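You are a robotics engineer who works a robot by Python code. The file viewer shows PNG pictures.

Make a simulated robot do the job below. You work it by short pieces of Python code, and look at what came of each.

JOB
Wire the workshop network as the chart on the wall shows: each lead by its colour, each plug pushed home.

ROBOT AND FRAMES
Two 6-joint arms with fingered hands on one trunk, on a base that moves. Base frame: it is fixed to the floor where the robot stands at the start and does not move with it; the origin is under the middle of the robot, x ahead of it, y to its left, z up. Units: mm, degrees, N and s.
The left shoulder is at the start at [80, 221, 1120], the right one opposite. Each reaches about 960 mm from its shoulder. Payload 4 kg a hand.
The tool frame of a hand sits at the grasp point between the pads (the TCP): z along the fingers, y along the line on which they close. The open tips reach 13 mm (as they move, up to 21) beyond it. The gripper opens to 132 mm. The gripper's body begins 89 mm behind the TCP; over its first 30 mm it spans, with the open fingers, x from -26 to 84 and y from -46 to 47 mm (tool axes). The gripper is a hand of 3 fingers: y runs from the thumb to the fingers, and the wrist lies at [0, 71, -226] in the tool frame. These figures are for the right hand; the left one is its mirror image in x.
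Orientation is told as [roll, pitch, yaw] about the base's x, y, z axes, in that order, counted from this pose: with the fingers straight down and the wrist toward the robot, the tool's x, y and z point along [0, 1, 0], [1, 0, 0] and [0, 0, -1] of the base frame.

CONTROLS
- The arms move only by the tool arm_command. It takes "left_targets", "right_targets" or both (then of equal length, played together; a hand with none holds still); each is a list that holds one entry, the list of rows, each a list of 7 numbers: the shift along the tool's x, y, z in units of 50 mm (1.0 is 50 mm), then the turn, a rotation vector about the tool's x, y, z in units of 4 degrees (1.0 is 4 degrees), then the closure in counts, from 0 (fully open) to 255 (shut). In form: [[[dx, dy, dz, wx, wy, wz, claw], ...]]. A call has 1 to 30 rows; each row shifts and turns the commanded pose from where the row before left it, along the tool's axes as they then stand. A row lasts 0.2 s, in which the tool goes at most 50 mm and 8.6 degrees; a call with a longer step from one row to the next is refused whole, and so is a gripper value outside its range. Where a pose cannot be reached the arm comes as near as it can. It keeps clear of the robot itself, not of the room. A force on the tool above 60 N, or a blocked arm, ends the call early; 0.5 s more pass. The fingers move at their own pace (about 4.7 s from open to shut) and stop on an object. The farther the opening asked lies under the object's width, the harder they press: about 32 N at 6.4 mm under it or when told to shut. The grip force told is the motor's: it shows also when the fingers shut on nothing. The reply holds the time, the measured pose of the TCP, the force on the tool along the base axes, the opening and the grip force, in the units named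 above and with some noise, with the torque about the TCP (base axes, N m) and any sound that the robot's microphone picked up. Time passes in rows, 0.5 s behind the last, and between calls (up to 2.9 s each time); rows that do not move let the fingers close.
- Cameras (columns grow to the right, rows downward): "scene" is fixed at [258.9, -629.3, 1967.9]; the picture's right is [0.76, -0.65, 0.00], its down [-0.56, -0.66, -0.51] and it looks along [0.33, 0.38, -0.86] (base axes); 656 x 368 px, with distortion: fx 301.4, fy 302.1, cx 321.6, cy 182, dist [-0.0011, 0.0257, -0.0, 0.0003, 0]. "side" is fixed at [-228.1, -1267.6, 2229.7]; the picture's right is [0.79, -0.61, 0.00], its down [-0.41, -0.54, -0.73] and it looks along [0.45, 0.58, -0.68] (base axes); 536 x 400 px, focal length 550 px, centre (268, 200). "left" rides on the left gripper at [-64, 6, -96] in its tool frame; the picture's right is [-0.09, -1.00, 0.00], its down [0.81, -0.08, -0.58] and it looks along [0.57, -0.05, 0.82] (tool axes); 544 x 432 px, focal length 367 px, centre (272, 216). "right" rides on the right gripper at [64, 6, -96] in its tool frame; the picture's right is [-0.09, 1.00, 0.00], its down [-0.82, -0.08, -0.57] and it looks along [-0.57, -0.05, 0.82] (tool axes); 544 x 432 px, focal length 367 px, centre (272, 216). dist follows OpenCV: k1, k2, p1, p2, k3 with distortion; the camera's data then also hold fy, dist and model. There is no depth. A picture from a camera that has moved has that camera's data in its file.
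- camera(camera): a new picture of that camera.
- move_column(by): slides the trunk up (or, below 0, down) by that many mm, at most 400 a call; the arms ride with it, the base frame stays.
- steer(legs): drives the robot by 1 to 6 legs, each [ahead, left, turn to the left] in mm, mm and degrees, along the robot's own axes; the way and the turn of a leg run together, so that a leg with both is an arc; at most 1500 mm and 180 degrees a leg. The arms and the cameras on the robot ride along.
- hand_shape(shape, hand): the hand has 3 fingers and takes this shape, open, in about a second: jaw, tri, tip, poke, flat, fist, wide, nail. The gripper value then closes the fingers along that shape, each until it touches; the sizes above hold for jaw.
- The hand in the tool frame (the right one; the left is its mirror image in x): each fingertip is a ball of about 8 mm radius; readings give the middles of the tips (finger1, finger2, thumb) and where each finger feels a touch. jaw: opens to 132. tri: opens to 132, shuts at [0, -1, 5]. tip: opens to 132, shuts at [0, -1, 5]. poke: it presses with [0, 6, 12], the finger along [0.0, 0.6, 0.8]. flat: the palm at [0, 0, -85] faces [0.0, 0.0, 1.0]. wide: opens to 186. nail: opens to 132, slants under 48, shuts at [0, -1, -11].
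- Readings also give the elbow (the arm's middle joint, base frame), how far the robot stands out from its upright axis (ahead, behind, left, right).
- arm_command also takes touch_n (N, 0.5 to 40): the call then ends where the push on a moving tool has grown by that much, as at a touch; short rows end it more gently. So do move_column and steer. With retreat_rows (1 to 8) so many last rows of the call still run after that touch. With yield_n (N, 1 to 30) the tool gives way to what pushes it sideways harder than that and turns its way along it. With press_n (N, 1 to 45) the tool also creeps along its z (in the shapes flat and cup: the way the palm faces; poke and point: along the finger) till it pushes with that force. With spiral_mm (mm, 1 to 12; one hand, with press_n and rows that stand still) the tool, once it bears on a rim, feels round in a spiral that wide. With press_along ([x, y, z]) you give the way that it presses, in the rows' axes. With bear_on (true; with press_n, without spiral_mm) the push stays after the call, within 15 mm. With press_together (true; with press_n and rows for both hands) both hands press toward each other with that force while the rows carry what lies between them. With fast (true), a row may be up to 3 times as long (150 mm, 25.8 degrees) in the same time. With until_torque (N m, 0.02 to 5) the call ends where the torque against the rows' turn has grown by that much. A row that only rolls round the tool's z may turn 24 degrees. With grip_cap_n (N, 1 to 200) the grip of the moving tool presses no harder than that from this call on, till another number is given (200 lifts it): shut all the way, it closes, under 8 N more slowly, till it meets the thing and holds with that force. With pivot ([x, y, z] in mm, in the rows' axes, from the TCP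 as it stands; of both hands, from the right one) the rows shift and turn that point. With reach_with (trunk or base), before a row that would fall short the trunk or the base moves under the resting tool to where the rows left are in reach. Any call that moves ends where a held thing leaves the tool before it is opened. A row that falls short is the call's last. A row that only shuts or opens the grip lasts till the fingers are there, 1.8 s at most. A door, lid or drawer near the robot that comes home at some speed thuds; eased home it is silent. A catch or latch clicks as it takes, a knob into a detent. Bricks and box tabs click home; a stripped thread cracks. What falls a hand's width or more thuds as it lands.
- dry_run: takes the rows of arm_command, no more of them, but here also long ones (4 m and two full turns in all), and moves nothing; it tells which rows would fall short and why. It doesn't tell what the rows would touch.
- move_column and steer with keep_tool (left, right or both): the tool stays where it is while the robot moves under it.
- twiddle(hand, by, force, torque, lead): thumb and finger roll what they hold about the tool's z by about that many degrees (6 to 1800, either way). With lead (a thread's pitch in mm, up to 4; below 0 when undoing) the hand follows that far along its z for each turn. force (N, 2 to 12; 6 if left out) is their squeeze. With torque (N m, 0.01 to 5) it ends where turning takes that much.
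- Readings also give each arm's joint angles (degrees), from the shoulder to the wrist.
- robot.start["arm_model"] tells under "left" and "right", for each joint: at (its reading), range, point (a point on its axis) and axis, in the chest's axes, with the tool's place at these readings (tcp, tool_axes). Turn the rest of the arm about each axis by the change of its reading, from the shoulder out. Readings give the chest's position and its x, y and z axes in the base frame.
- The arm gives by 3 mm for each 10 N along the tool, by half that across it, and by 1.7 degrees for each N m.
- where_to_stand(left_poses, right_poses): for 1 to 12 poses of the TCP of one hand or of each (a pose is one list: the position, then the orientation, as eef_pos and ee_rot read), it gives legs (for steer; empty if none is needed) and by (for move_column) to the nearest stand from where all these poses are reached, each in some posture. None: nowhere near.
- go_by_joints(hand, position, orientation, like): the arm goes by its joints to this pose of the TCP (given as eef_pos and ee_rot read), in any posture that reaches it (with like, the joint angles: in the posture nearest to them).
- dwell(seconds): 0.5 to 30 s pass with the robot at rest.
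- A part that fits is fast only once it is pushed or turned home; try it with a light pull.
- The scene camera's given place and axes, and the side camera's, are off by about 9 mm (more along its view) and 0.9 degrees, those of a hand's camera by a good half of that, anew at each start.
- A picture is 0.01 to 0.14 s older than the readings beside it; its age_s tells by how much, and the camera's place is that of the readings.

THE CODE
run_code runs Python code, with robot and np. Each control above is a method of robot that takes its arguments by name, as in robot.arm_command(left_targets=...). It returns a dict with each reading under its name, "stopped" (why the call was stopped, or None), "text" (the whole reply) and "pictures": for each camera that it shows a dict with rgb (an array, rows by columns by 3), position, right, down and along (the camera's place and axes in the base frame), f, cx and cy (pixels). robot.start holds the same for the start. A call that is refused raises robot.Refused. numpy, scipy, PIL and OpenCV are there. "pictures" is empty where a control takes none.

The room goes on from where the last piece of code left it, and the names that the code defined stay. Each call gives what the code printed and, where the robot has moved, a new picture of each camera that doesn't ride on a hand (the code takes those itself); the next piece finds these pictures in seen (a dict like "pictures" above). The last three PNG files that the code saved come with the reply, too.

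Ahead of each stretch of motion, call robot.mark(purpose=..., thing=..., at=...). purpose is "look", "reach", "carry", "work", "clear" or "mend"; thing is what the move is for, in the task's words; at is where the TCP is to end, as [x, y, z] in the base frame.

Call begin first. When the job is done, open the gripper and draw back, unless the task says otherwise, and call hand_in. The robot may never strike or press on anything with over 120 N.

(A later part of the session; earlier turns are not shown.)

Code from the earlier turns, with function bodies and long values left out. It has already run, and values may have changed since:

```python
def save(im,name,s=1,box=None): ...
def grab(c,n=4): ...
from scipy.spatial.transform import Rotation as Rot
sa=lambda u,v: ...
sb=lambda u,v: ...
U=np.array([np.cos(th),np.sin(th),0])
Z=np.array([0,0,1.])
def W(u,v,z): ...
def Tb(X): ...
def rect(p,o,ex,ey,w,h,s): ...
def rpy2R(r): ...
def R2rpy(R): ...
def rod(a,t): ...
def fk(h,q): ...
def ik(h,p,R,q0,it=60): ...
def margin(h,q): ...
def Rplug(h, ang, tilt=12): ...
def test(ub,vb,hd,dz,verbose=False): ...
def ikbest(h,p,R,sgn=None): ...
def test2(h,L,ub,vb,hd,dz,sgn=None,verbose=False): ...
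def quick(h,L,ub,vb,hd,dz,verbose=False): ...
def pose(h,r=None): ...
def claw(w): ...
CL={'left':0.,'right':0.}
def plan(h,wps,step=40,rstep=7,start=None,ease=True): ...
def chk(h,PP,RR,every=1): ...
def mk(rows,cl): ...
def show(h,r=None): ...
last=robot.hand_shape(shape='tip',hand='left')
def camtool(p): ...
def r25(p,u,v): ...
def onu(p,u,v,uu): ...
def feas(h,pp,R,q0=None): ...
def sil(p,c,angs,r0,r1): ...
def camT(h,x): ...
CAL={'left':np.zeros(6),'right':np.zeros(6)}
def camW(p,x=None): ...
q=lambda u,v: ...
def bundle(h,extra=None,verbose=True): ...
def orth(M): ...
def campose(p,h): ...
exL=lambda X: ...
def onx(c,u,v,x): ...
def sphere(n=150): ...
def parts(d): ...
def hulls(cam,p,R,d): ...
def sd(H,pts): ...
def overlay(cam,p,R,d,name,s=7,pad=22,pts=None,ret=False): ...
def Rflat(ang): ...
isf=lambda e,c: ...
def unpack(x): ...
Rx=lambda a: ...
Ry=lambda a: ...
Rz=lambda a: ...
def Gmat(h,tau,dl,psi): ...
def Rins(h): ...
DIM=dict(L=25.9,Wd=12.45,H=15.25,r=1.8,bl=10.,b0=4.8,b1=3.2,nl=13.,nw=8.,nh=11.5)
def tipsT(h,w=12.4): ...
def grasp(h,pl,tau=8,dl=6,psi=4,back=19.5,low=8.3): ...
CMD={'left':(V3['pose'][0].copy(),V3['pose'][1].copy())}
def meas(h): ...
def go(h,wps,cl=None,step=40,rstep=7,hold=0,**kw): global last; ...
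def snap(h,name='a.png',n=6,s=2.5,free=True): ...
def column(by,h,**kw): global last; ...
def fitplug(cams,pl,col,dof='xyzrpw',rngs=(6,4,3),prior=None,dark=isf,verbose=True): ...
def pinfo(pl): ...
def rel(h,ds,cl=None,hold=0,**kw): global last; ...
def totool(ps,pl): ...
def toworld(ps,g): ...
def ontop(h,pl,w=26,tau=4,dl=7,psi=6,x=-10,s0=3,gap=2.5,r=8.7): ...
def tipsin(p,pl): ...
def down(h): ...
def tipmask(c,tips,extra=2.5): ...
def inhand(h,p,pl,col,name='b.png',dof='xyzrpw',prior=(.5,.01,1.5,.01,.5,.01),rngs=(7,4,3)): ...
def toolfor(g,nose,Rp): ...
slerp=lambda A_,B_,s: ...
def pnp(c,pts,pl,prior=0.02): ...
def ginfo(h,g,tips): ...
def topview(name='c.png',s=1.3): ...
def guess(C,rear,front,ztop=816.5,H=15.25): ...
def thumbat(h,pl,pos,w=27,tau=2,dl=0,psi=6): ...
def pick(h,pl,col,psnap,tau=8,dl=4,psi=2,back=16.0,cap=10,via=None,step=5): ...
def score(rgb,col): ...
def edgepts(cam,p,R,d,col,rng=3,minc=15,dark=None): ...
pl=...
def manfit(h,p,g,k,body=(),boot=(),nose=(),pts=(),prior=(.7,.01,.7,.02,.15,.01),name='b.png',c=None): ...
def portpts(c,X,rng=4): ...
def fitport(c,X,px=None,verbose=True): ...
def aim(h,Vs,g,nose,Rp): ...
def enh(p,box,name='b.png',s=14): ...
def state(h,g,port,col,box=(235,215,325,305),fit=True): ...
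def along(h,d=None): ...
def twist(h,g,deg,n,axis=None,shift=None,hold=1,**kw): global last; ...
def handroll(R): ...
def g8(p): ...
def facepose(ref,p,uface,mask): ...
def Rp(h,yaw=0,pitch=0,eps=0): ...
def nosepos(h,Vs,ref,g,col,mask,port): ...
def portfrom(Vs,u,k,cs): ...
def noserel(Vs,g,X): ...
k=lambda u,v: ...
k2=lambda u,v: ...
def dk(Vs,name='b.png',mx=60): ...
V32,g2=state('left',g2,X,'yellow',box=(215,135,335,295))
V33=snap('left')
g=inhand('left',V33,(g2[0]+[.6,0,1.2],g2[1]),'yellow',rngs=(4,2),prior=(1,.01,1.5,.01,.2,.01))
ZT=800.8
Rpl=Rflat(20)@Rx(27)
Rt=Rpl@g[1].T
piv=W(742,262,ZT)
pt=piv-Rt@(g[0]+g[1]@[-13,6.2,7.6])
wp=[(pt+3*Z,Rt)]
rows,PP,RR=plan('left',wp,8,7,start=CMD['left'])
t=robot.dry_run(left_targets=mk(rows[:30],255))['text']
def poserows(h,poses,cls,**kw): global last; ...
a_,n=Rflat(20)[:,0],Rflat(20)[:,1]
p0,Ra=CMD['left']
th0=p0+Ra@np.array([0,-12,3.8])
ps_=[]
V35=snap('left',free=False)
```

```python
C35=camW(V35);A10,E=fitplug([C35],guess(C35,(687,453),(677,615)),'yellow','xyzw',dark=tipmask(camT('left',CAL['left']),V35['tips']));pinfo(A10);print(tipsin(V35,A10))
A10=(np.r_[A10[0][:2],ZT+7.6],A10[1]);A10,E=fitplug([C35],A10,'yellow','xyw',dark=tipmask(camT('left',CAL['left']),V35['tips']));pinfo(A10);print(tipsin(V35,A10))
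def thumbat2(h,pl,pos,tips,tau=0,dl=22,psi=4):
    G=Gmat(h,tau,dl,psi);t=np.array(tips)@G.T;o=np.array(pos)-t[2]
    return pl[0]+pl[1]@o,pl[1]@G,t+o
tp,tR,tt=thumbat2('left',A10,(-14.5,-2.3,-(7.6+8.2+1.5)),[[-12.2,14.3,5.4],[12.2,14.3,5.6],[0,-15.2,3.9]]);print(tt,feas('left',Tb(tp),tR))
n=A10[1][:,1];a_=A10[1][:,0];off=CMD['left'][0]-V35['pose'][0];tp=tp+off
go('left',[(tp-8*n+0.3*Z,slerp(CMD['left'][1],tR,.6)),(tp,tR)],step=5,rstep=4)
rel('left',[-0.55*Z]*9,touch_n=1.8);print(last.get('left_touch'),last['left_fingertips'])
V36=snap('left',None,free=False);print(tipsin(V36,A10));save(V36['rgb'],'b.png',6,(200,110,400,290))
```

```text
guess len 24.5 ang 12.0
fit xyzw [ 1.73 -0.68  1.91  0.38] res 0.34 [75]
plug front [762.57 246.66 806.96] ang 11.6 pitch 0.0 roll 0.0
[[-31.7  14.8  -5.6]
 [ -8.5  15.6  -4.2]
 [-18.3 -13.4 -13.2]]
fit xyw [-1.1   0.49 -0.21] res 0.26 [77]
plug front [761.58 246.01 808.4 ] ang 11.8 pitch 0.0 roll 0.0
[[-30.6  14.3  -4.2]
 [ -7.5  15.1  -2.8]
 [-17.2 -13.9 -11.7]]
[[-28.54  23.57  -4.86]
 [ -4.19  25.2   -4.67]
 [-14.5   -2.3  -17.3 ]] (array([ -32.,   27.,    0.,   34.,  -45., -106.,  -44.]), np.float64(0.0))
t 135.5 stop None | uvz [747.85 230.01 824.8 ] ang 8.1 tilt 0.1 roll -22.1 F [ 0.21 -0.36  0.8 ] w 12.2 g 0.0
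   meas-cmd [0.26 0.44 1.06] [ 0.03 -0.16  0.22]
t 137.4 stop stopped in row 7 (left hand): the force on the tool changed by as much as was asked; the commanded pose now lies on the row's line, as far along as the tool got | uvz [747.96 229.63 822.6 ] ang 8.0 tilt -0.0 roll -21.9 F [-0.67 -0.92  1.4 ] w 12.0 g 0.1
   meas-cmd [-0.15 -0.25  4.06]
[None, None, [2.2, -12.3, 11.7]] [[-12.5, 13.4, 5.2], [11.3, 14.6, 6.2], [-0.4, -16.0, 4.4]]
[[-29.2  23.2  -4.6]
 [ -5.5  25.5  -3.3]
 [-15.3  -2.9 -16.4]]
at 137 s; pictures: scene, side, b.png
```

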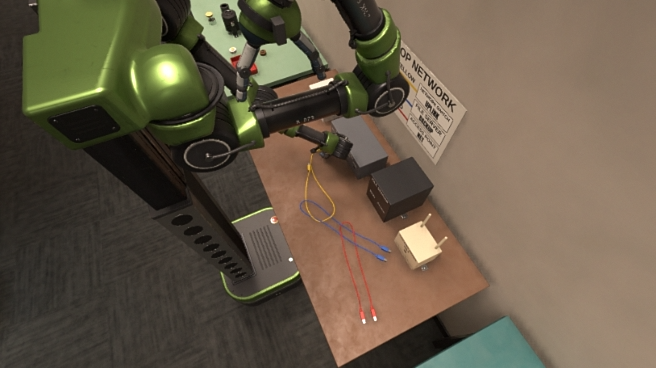

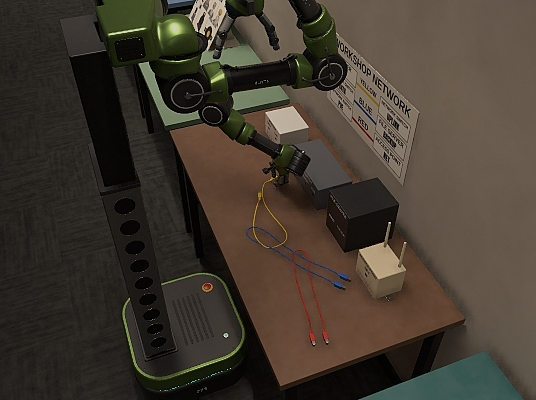

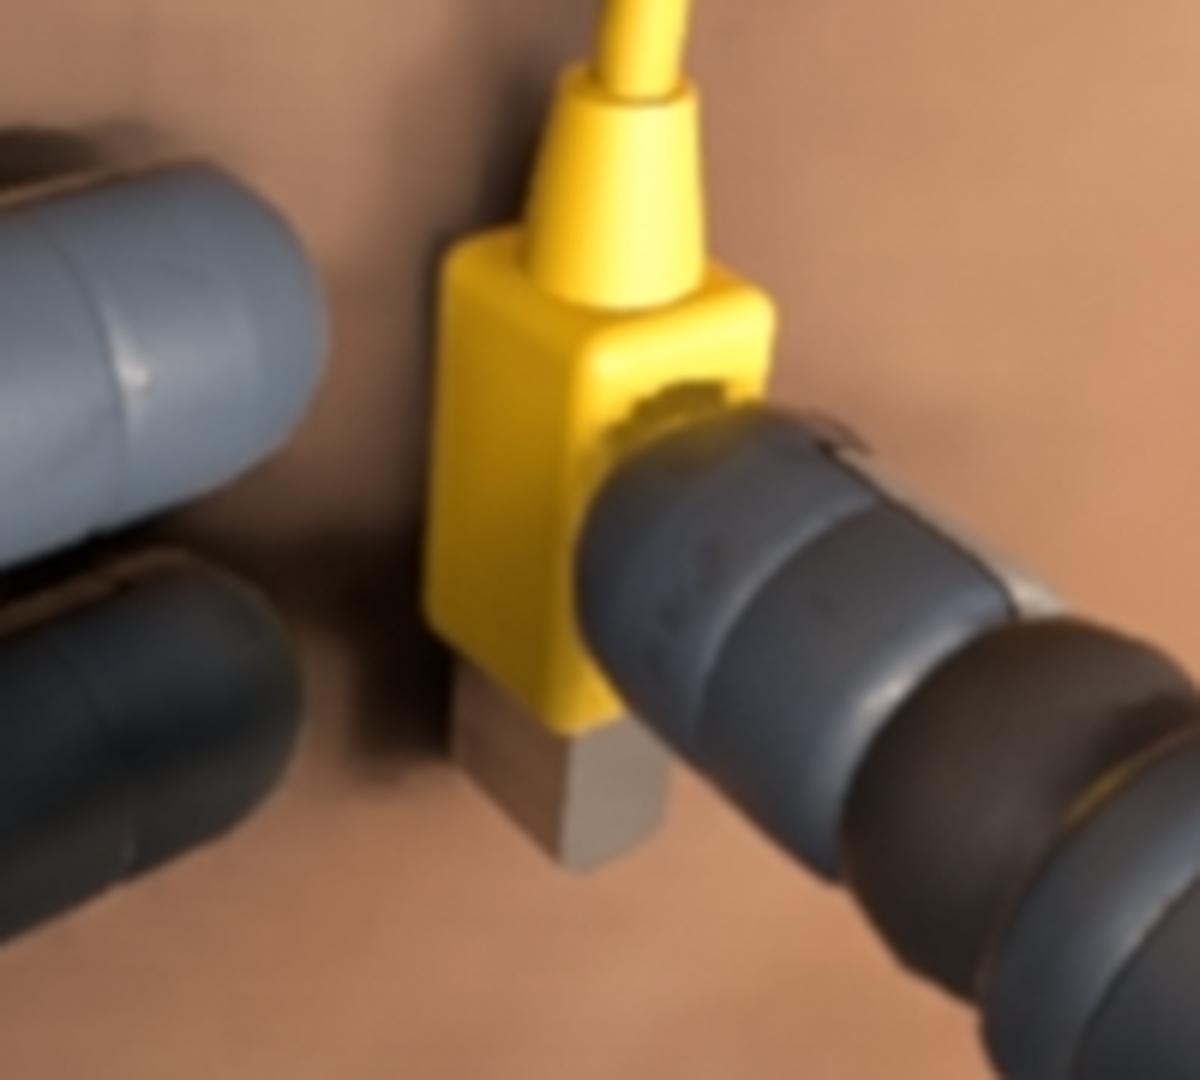

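```python
rel('left',[-x*n+z*Z for x,z in ((1,-.6),(1.7,-.2),(1.8,0),(1.8,0),(1.9,-.1),(1.9,-.2),(1.9,-.3))]);print(last.get('left_touch'),last['left_fingertips'])
V37=snap('left',None,free=False);print(tipsin(V37,A10));save(V37['rgb'],'b.png',6,(180,110,380,290))
```

```text
t 139.3 stop None | uvz [744.83 241.53 821.1 ] ang 8.1 tilt 0.0 roll -21.9 F [ 0.11 -0.38  0.1 ] w 11.3 g 0.1
   meas-cmd [-0.75  1.15 -0.27]
None [[-12.5, 13.4, 5.2], [11.3, 14.6, 6.2], [-0.4, -17.0, 5.6]]
[[-29.7   9.9  -3. ]
 [ -5.9  12.2  -1.6]
 [-15.7 -17.6 -14. ]]
at 139 s; pictures: scene, side, b.png
```

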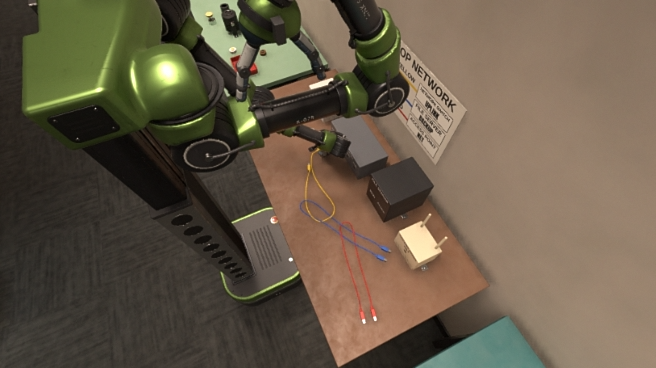

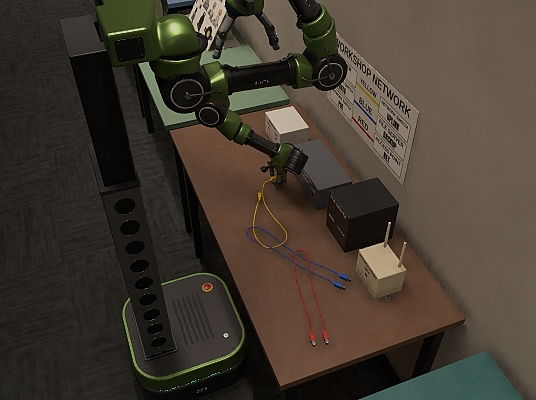

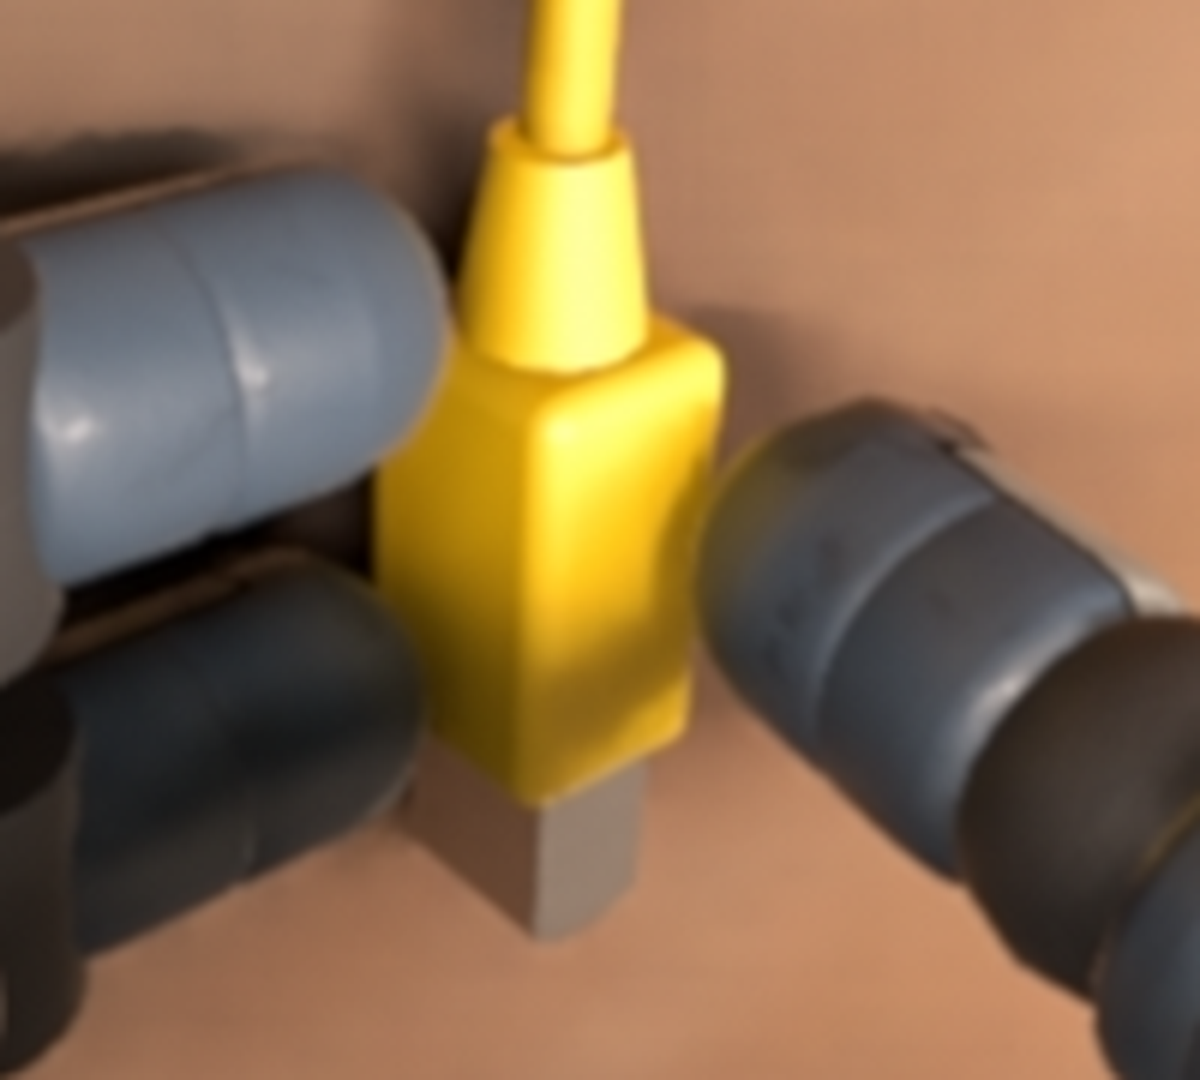

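```python
C37=camW(V37);k3=lambda u,v:(180+u/6,110+v/6)
B_=pnp(C37,[((-25.3,5.6,-7),k3(545,420)),((-25.3,-5.6,-7),k3(718,350)),((-.6,5.6,-7),k3(533,803)),((-.6,-5.6,-7),k3(683,730)),((11,4,-5.75),k3(535,935)),((11,-4,-5.75),k3(636,880)),((11,4,5.75),k3(405,825),.5)],(A10[0],A10[1]@Rx(-15)));pinfo(B_)
B_,E=fitplug([C37],B_,'yellow','xyzrpw',rngs=(2,),dark=tipmask(camT('left',CAL['left']),V37['tips']));pinfo(B_);overlay(C37,*B_,DIM,'a.png',pts=E[0])
print('centre in A10',(B_[0]-13*B_[1][:,0]-A10[0])@A10[1],'pivot',(B_[0]+B_[1]@[-13,-6.2,7.6]-A10[0])@A10[1]);print(tipsin(V37,B_))
```

```text
pnp res [ 0.2 -0.3 -0.1  0.1 -0.3  0.7 -0.  -0.2 -0.3 -0.1 -0.  -0.4  0.9  0.4]
plug front [760.14 249.05 810.56] ang 11.5 pitch -0.8 roll 18.0
fit xyzrpw [ 0.38 -0.39  0.28  1.26 -0.15  0.65] res 0.26 [87]
plug front [760.47 249.26 810.18] ang 10.8 pitch -0.8 roll 16.8
crop 221 106 7
centre in A10 [-13.41  -3.64  -1.96] pivot [-13.47  -7.38   7.1 ]
[[-29.   13.5   3.2]
 [ -5.3  15.    4.8]
 [-15.7  -9.9 -15.5]]
at 139 s; pictures: a.png
```

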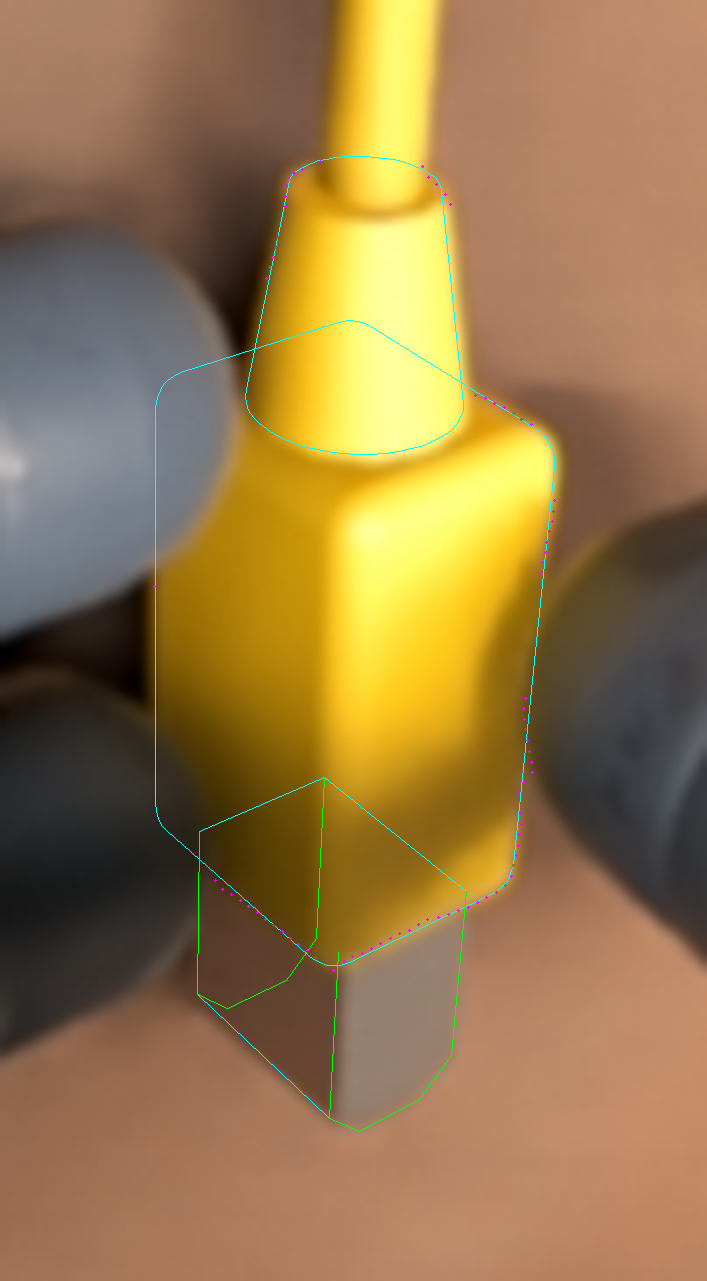

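```python
def thumbpath(h,pl,steps,w0):
    "steps: (outward, down, unroll deg, opening), all counted from now"
    p0,Ra=CMD[h];a_,n=pl[1][:,0],pl[1][:,1]*(1 if h=='left' else -1);sg=1 if h=='left' else -1
    th0=p0+Ra@np.array([0,-w0/2-9,4.2]);ps_=[]
    for x,z,d,w in steps:
        R=rod(a_,np.radians(-d*sg))@Ra;ps_.append((th0-x*n-z*Z-R@np.array([0,-w/2-9,4.2]),R))
    poserows(h,ps_,[claw(s[3]) for s in steps])
def lean(h,pl,guess_,col):
    Vs=snap(h,None,free=False);c=camW(Vs);print(last.get(h+'_touch'),last[h+'_fingertips']);print(tipsin(Vs,pl))
    save(Vs['rgb'],'b.png',6,(180,110,380,290));return Vs
thumbpath('left',A10,[(-.5,1.2,2.4,12.6),(-.5,2.4,4.8,12.6),(0,3.6,7.2,12.6)],12.6)
V38=lean('left',A10,None,'yellow')
```

```text
t 140.4 stop None | uvz [745.45 241.91 820.1 ] ang 8.1 tilt 0.5 roll -15.0 F [-0.02  1.14  1.1 ] w 13.2 g 0.0
   meas-cmd [-0.53  0.9   0.55]
[None, None, [-0.1, -11.0, 9.4]] [[-12.5, 13.4, 5.2], [11.3, 14.6, 6.2], [-0.8, -14.7, 3.8]]
[[-29.5  11.4  -3.4]
 [ -5.8  13.9  -2.3]
 [-16.1 -14.5 -12.1]]
at 140 s; pictures: scene, side, b.png
```

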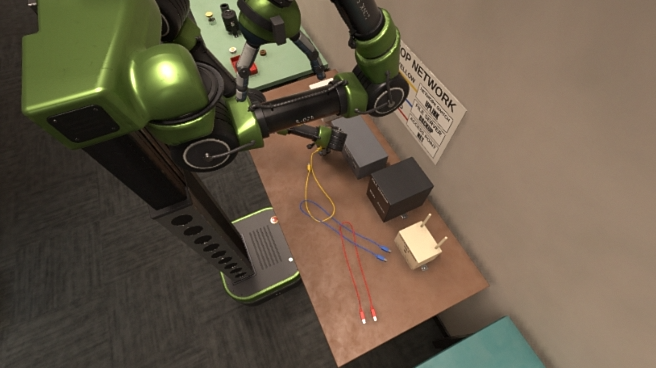

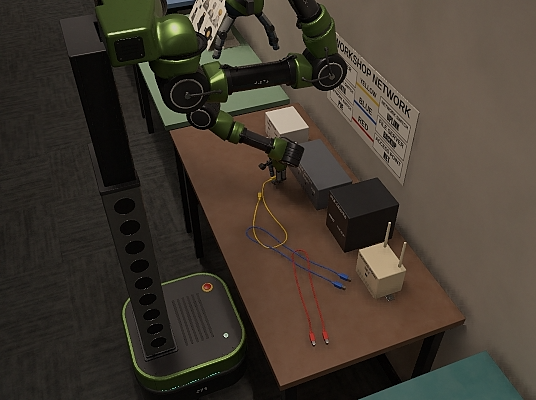

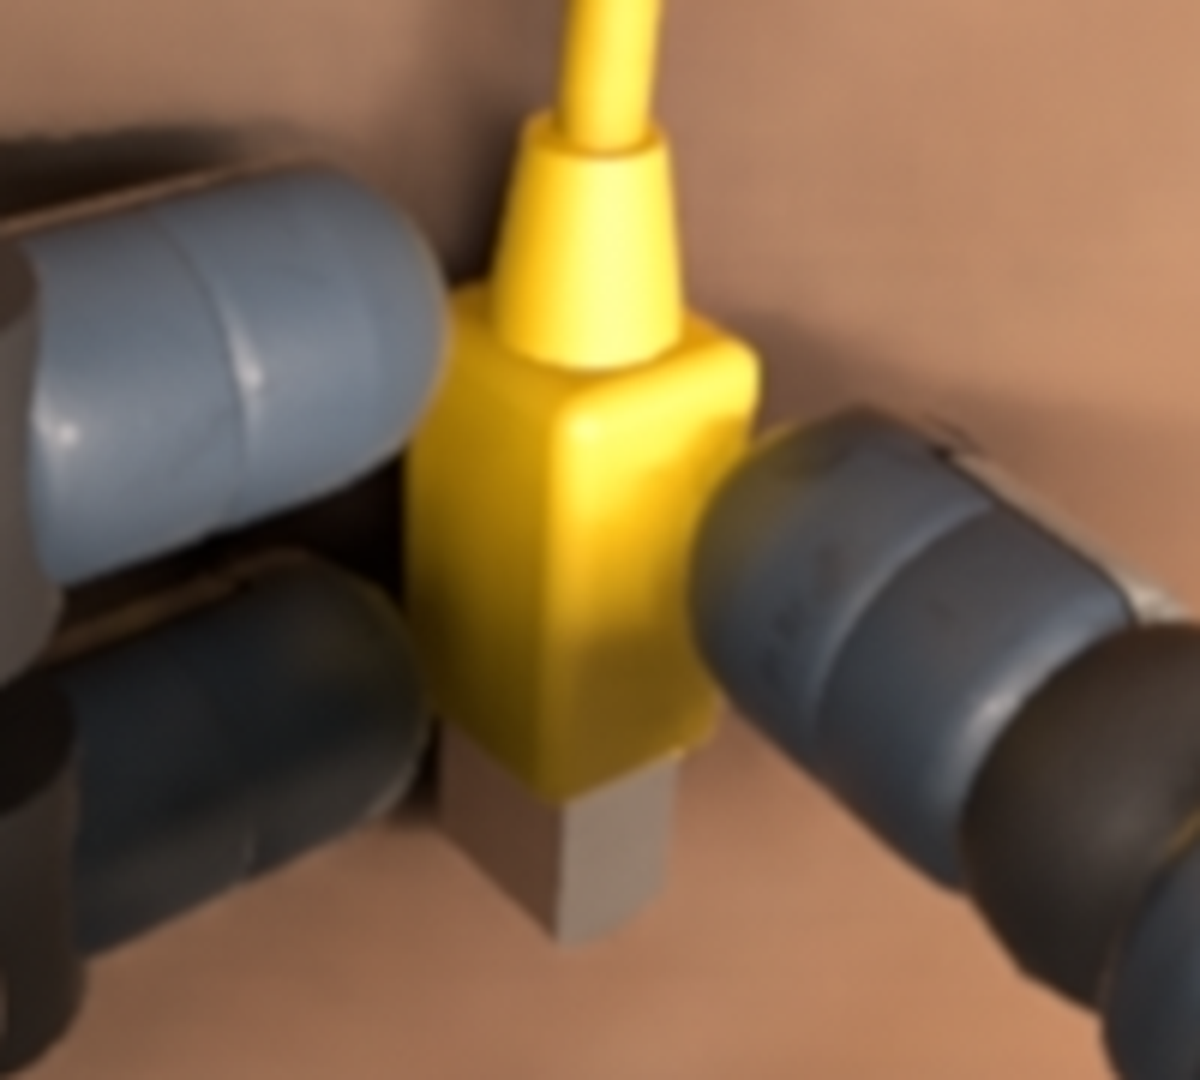

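```python
import inspect
Vs=snap('left','a.png',free=False)
sc=grab('scene',6);save(sc['rgb'],'b.png',2)
sd=grab('side',6);save(sd['rgb'],'c.png',2.5)
```

```text
at 140 s; pictures: a.png, b.png, c.png
```

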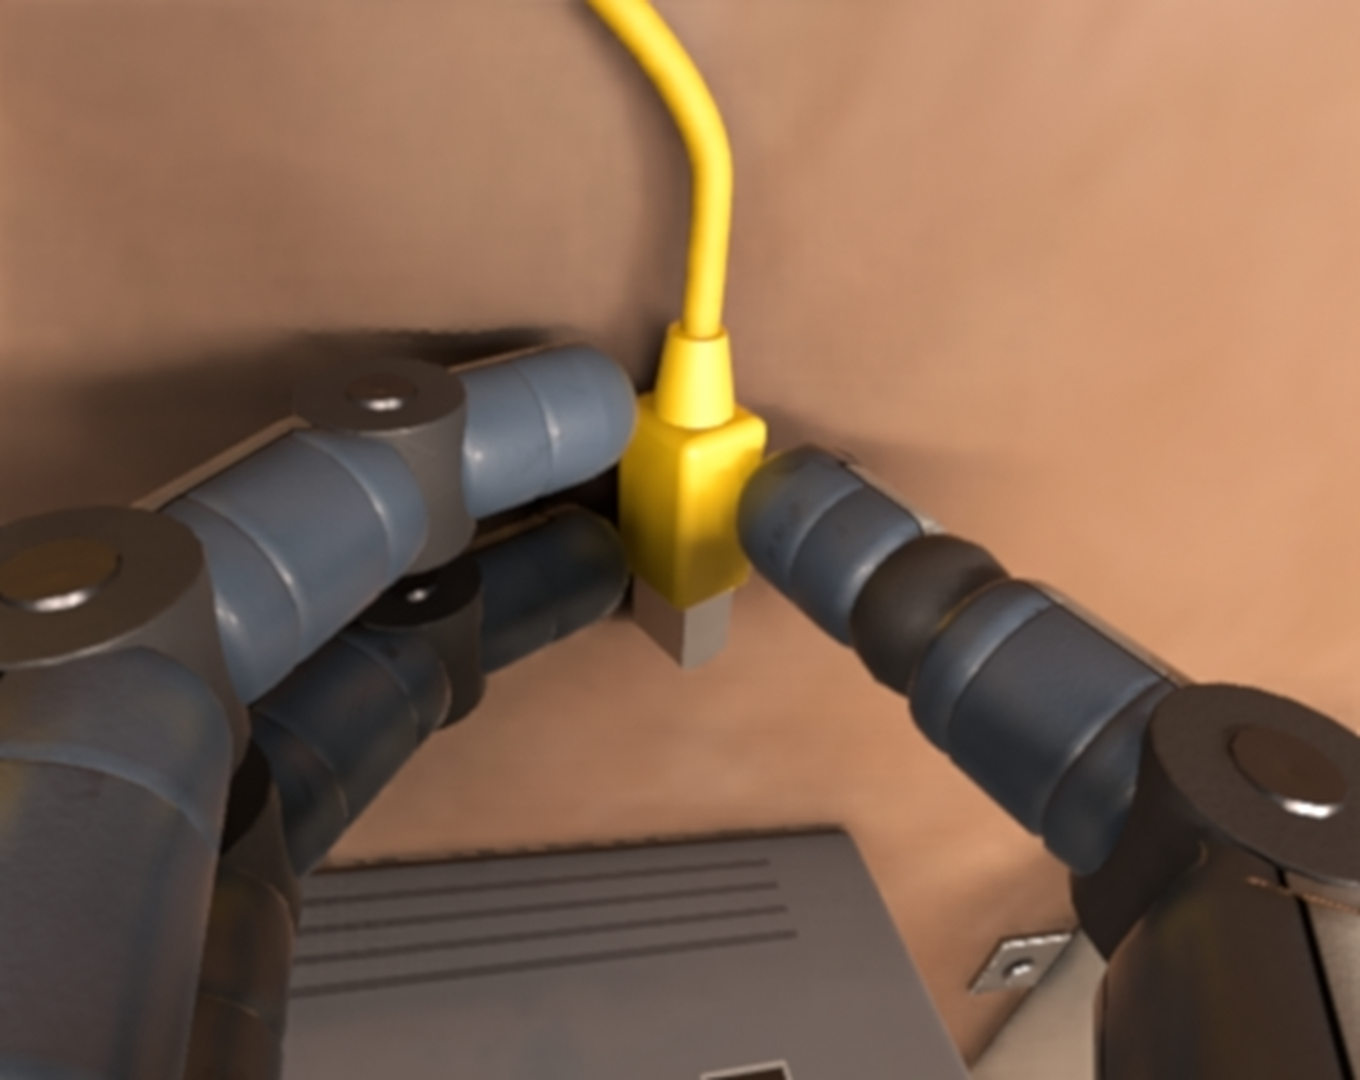

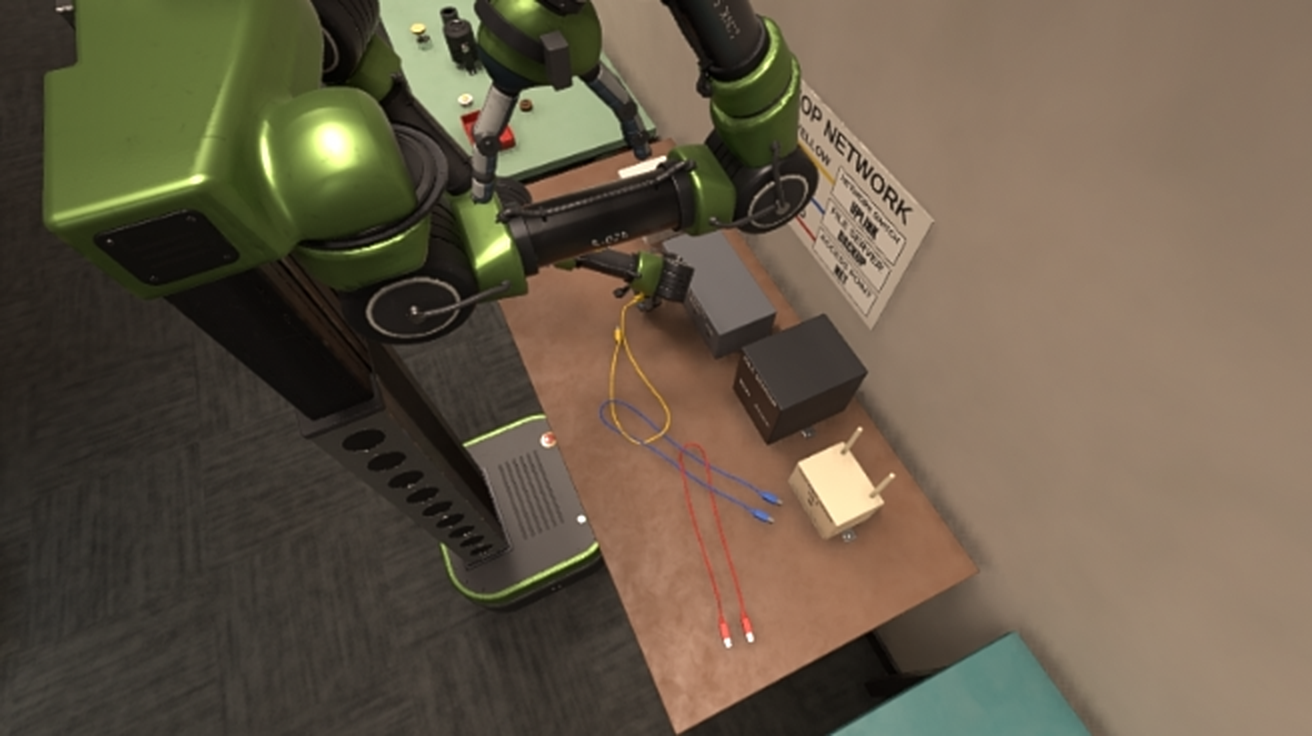

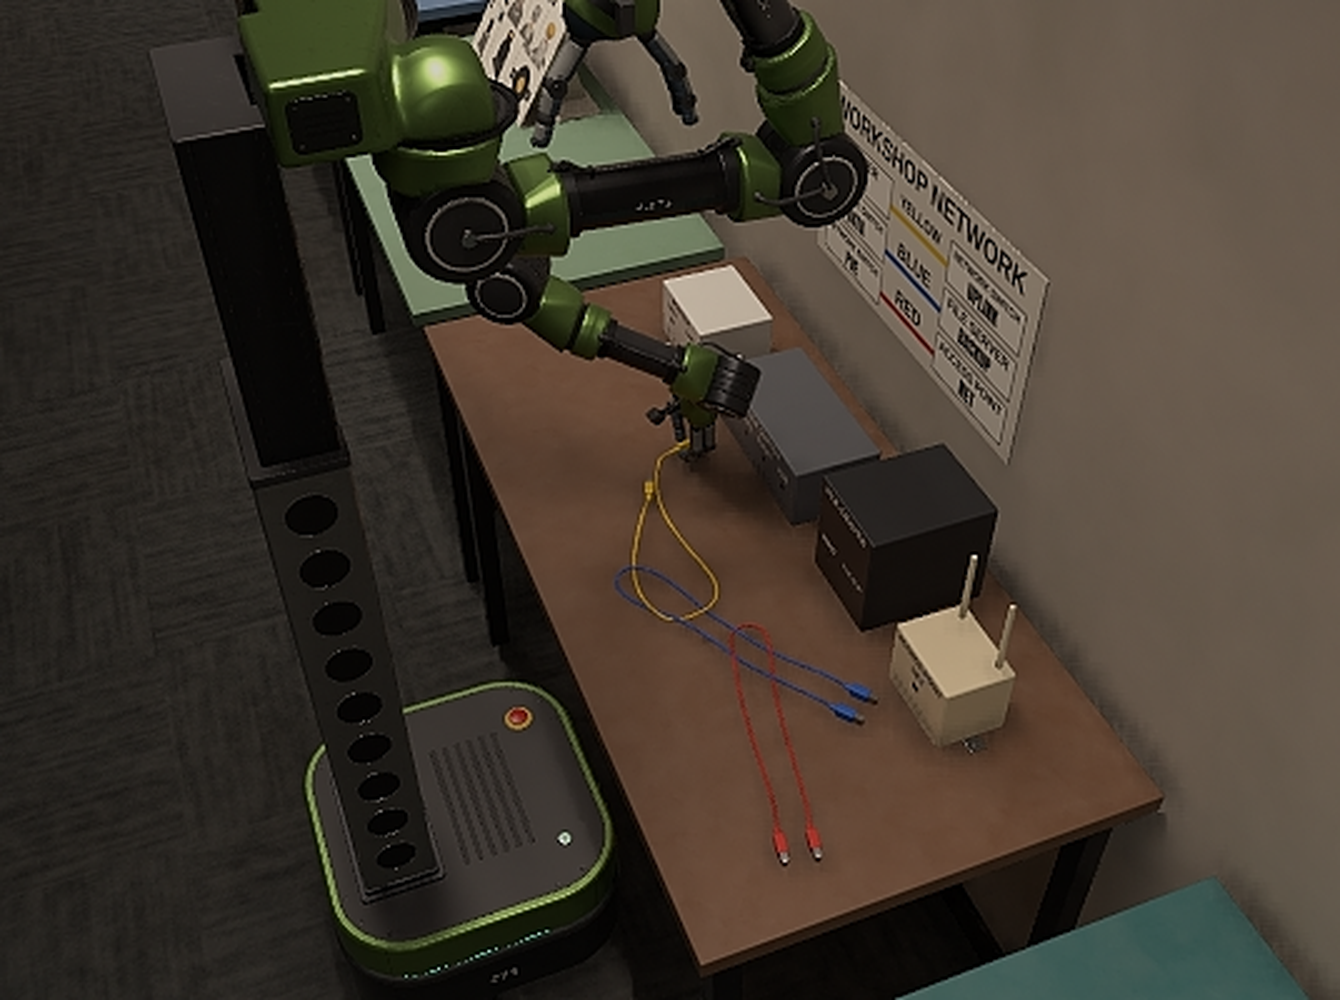

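```python
print(last['text'])
c=camW(Vs)
for th in (15,28):
    R=A10[1]@Rx(-th);piv=A10[0]+A10[1]@np.array([0,-7.4,7.6]);p=piv-R@np.array([0,-6.2,7.6])
    pl,E=fitplug([c],(p,R),'yellow','xyrw',dark=tipmask(camT('left',CAL['left']),Vs['tips']));pinfo(pl)
    print('tips in plug',tipsin(Vs,pl).tolist())
overlay(c,*pl,DIM,'a.png',pts=E[0])
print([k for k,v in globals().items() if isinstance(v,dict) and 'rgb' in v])
print(DIM)
```

```text
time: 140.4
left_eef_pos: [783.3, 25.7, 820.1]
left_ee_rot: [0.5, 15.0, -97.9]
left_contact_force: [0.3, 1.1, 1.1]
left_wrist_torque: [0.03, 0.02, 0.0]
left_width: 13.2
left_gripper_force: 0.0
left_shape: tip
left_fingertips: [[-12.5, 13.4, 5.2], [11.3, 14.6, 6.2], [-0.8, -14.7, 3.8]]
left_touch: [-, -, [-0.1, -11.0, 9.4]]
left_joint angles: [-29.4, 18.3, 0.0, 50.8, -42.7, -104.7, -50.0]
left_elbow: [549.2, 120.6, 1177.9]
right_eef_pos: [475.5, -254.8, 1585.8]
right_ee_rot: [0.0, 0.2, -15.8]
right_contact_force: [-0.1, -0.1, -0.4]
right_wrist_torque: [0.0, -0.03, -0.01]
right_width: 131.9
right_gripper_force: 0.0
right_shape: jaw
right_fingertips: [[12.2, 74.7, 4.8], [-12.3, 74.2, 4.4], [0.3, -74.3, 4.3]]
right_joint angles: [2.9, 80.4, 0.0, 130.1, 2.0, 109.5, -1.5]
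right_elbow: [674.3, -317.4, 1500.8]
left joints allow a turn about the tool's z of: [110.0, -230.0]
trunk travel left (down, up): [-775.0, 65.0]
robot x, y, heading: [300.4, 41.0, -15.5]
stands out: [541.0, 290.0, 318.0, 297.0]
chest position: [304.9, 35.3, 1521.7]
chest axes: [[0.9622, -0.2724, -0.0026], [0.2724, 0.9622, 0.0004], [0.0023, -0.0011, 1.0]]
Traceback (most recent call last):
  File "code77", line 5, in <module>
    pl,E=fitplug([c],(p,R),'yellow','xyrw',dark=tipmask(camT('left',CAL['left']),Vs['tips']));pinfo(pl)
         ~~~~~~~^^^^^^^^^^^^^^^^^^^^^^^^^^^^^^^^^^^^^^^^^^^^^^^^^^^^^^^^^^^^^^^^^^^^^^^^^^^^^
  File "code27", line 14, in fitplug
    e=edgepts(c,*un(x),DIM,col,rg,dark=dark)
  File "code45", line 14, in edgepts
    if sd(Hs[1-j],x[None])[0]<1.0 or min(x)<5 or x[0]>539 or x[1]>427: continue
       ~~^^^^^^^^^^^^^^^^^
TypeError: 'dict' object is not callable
at 140 s; pictures: none, as the robot has not moved
```

```python
import linecache
def sd(H,pts): return (pts@H.equations[:,:2].T+H.equations[:,2]).max(1)
c=camW(Vs)
for th in (15,28):
    R=A10[1]@Rx(-th);piv=A10[0]+A10[1]@np.array([0,-7.4,7.6]);p=piv-R@np.array([0,-6.2,7.6])
    pl,E=fitplug([c],(p,R),'yellow','xyrw',dark=tipmask(camT('left',CAL['left']),Vs['tips']));pinfo(pl)
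    print('tips in plug',tipsin(Vs,pl).tolist(),'pivot',(pl[0]+pl[1]@[-13,-6.2,7.6]-A10[0])@A10[1])
overlay(c,*pl,DIM,'a.png',pts=E[0])
ims=[globals()[k]['rgb'] for k in ['V5','V7','V9','V12','V16','V20','V24','V28','V32']]
save(np.vstack([np.hstack(ims[i:i+3]) for i in (0,3,6)]),'b.png',1)
```

```text
fit xyrw [-0.57  0.12 -8.56  1.86] res 0.09 [77]
plug front [760.43 248.69 809.92] ang 10.1 pitch 0.6 roll 23.6
tips in plug [[-28.4, 14.8, 4.1], [-4.7, 15.9, 6.0], [-15.8, -5.9, -14.4]] pivot [-13.39  -5.9    8.07]
fit xyrw [-2.34  3.05  6.19  2.23] res 0.23 [78]
plug front [758.8  247.82 812.06] ang 9.8 pitch 0.9 roll 21.8
tips in plug [[-26.6, 13.7, 5.3], [-2.9, 14.7, 7.3], [-14.1, -7.6, -12.4]] pivot [-15.08  -5.73   5.91]
crop 225 102 7
at 140 s; pictures: a.png, b.png
```

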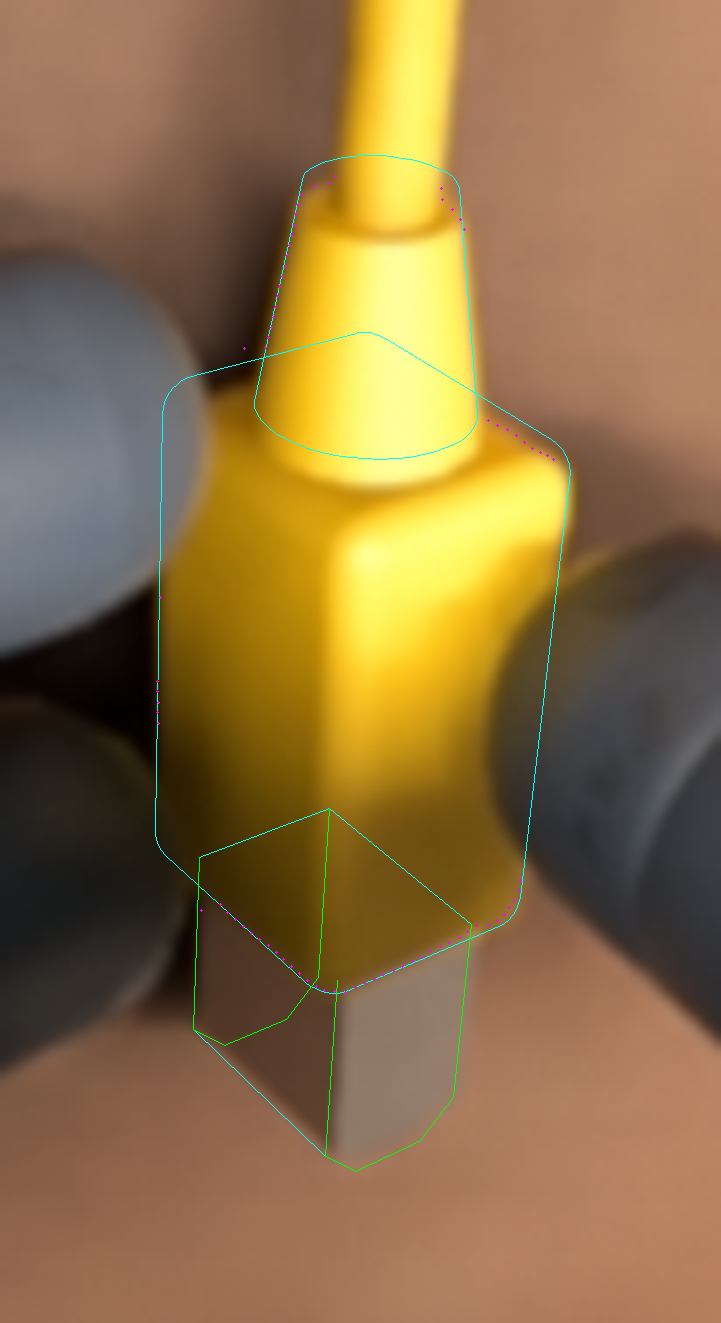

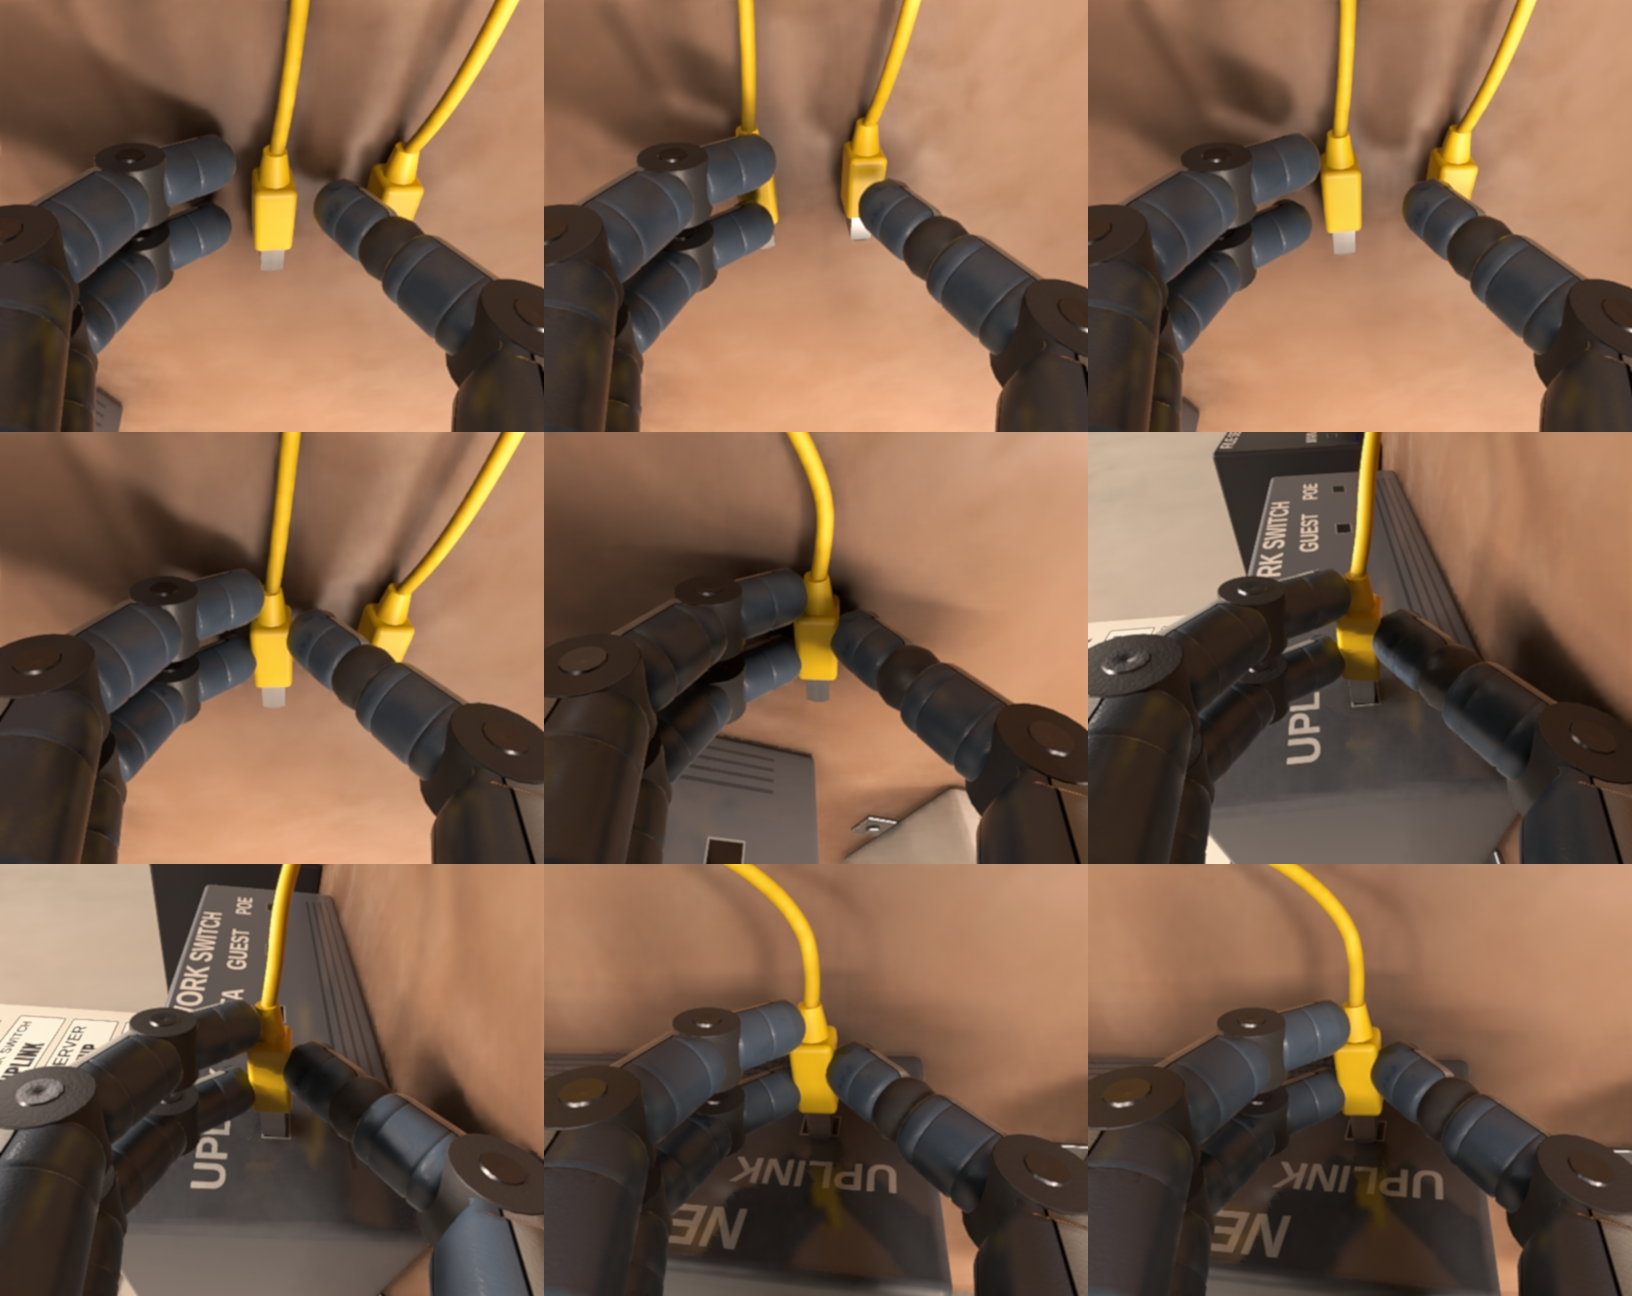

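```python
robot.mark(purpose='work',thing='yellow plug: roll it flat',at=[float(x) for x in W(745,245,814)])
thumbpath('left',A10,[(1,1,1,12.6),(2.2,2.1,2.2,12.6),(4,3.4,4,16.5),(5.5,4.8,6,16.5),(7.2,6.2,8.5,20.8),(8,7.4,11,20.8),(8.5,8.5,13,20.8),(8.5,9.3,14.5,20.8)],12.6)
V39=lean('left',A10,None,'yellow')
```

```text
t 143.3 stop None | uvz [745.52 245.26 814.  ] ang 8.4 tilt 1.2 roll -0.5 F [-0.87  0.48  3.6 ] w 21.1 g 0.0
   meas-cmd [ 1.18  0.39 -0.48]
[[-16.4, 16.6, 14.2], None, [-5.1, -20.8, 14.7]] [[-12.6, 18.1, 4.6], [12.8, 17.6, 5.4], [-0.2, -20.1, 4.0]]
[[-28.6  13.9  -0.6]
 [ -3.2  14.9  -0.3]
 [-13.9 -23.5  -1.8]]
at 143 s; pictures: scene, side, b.png
```

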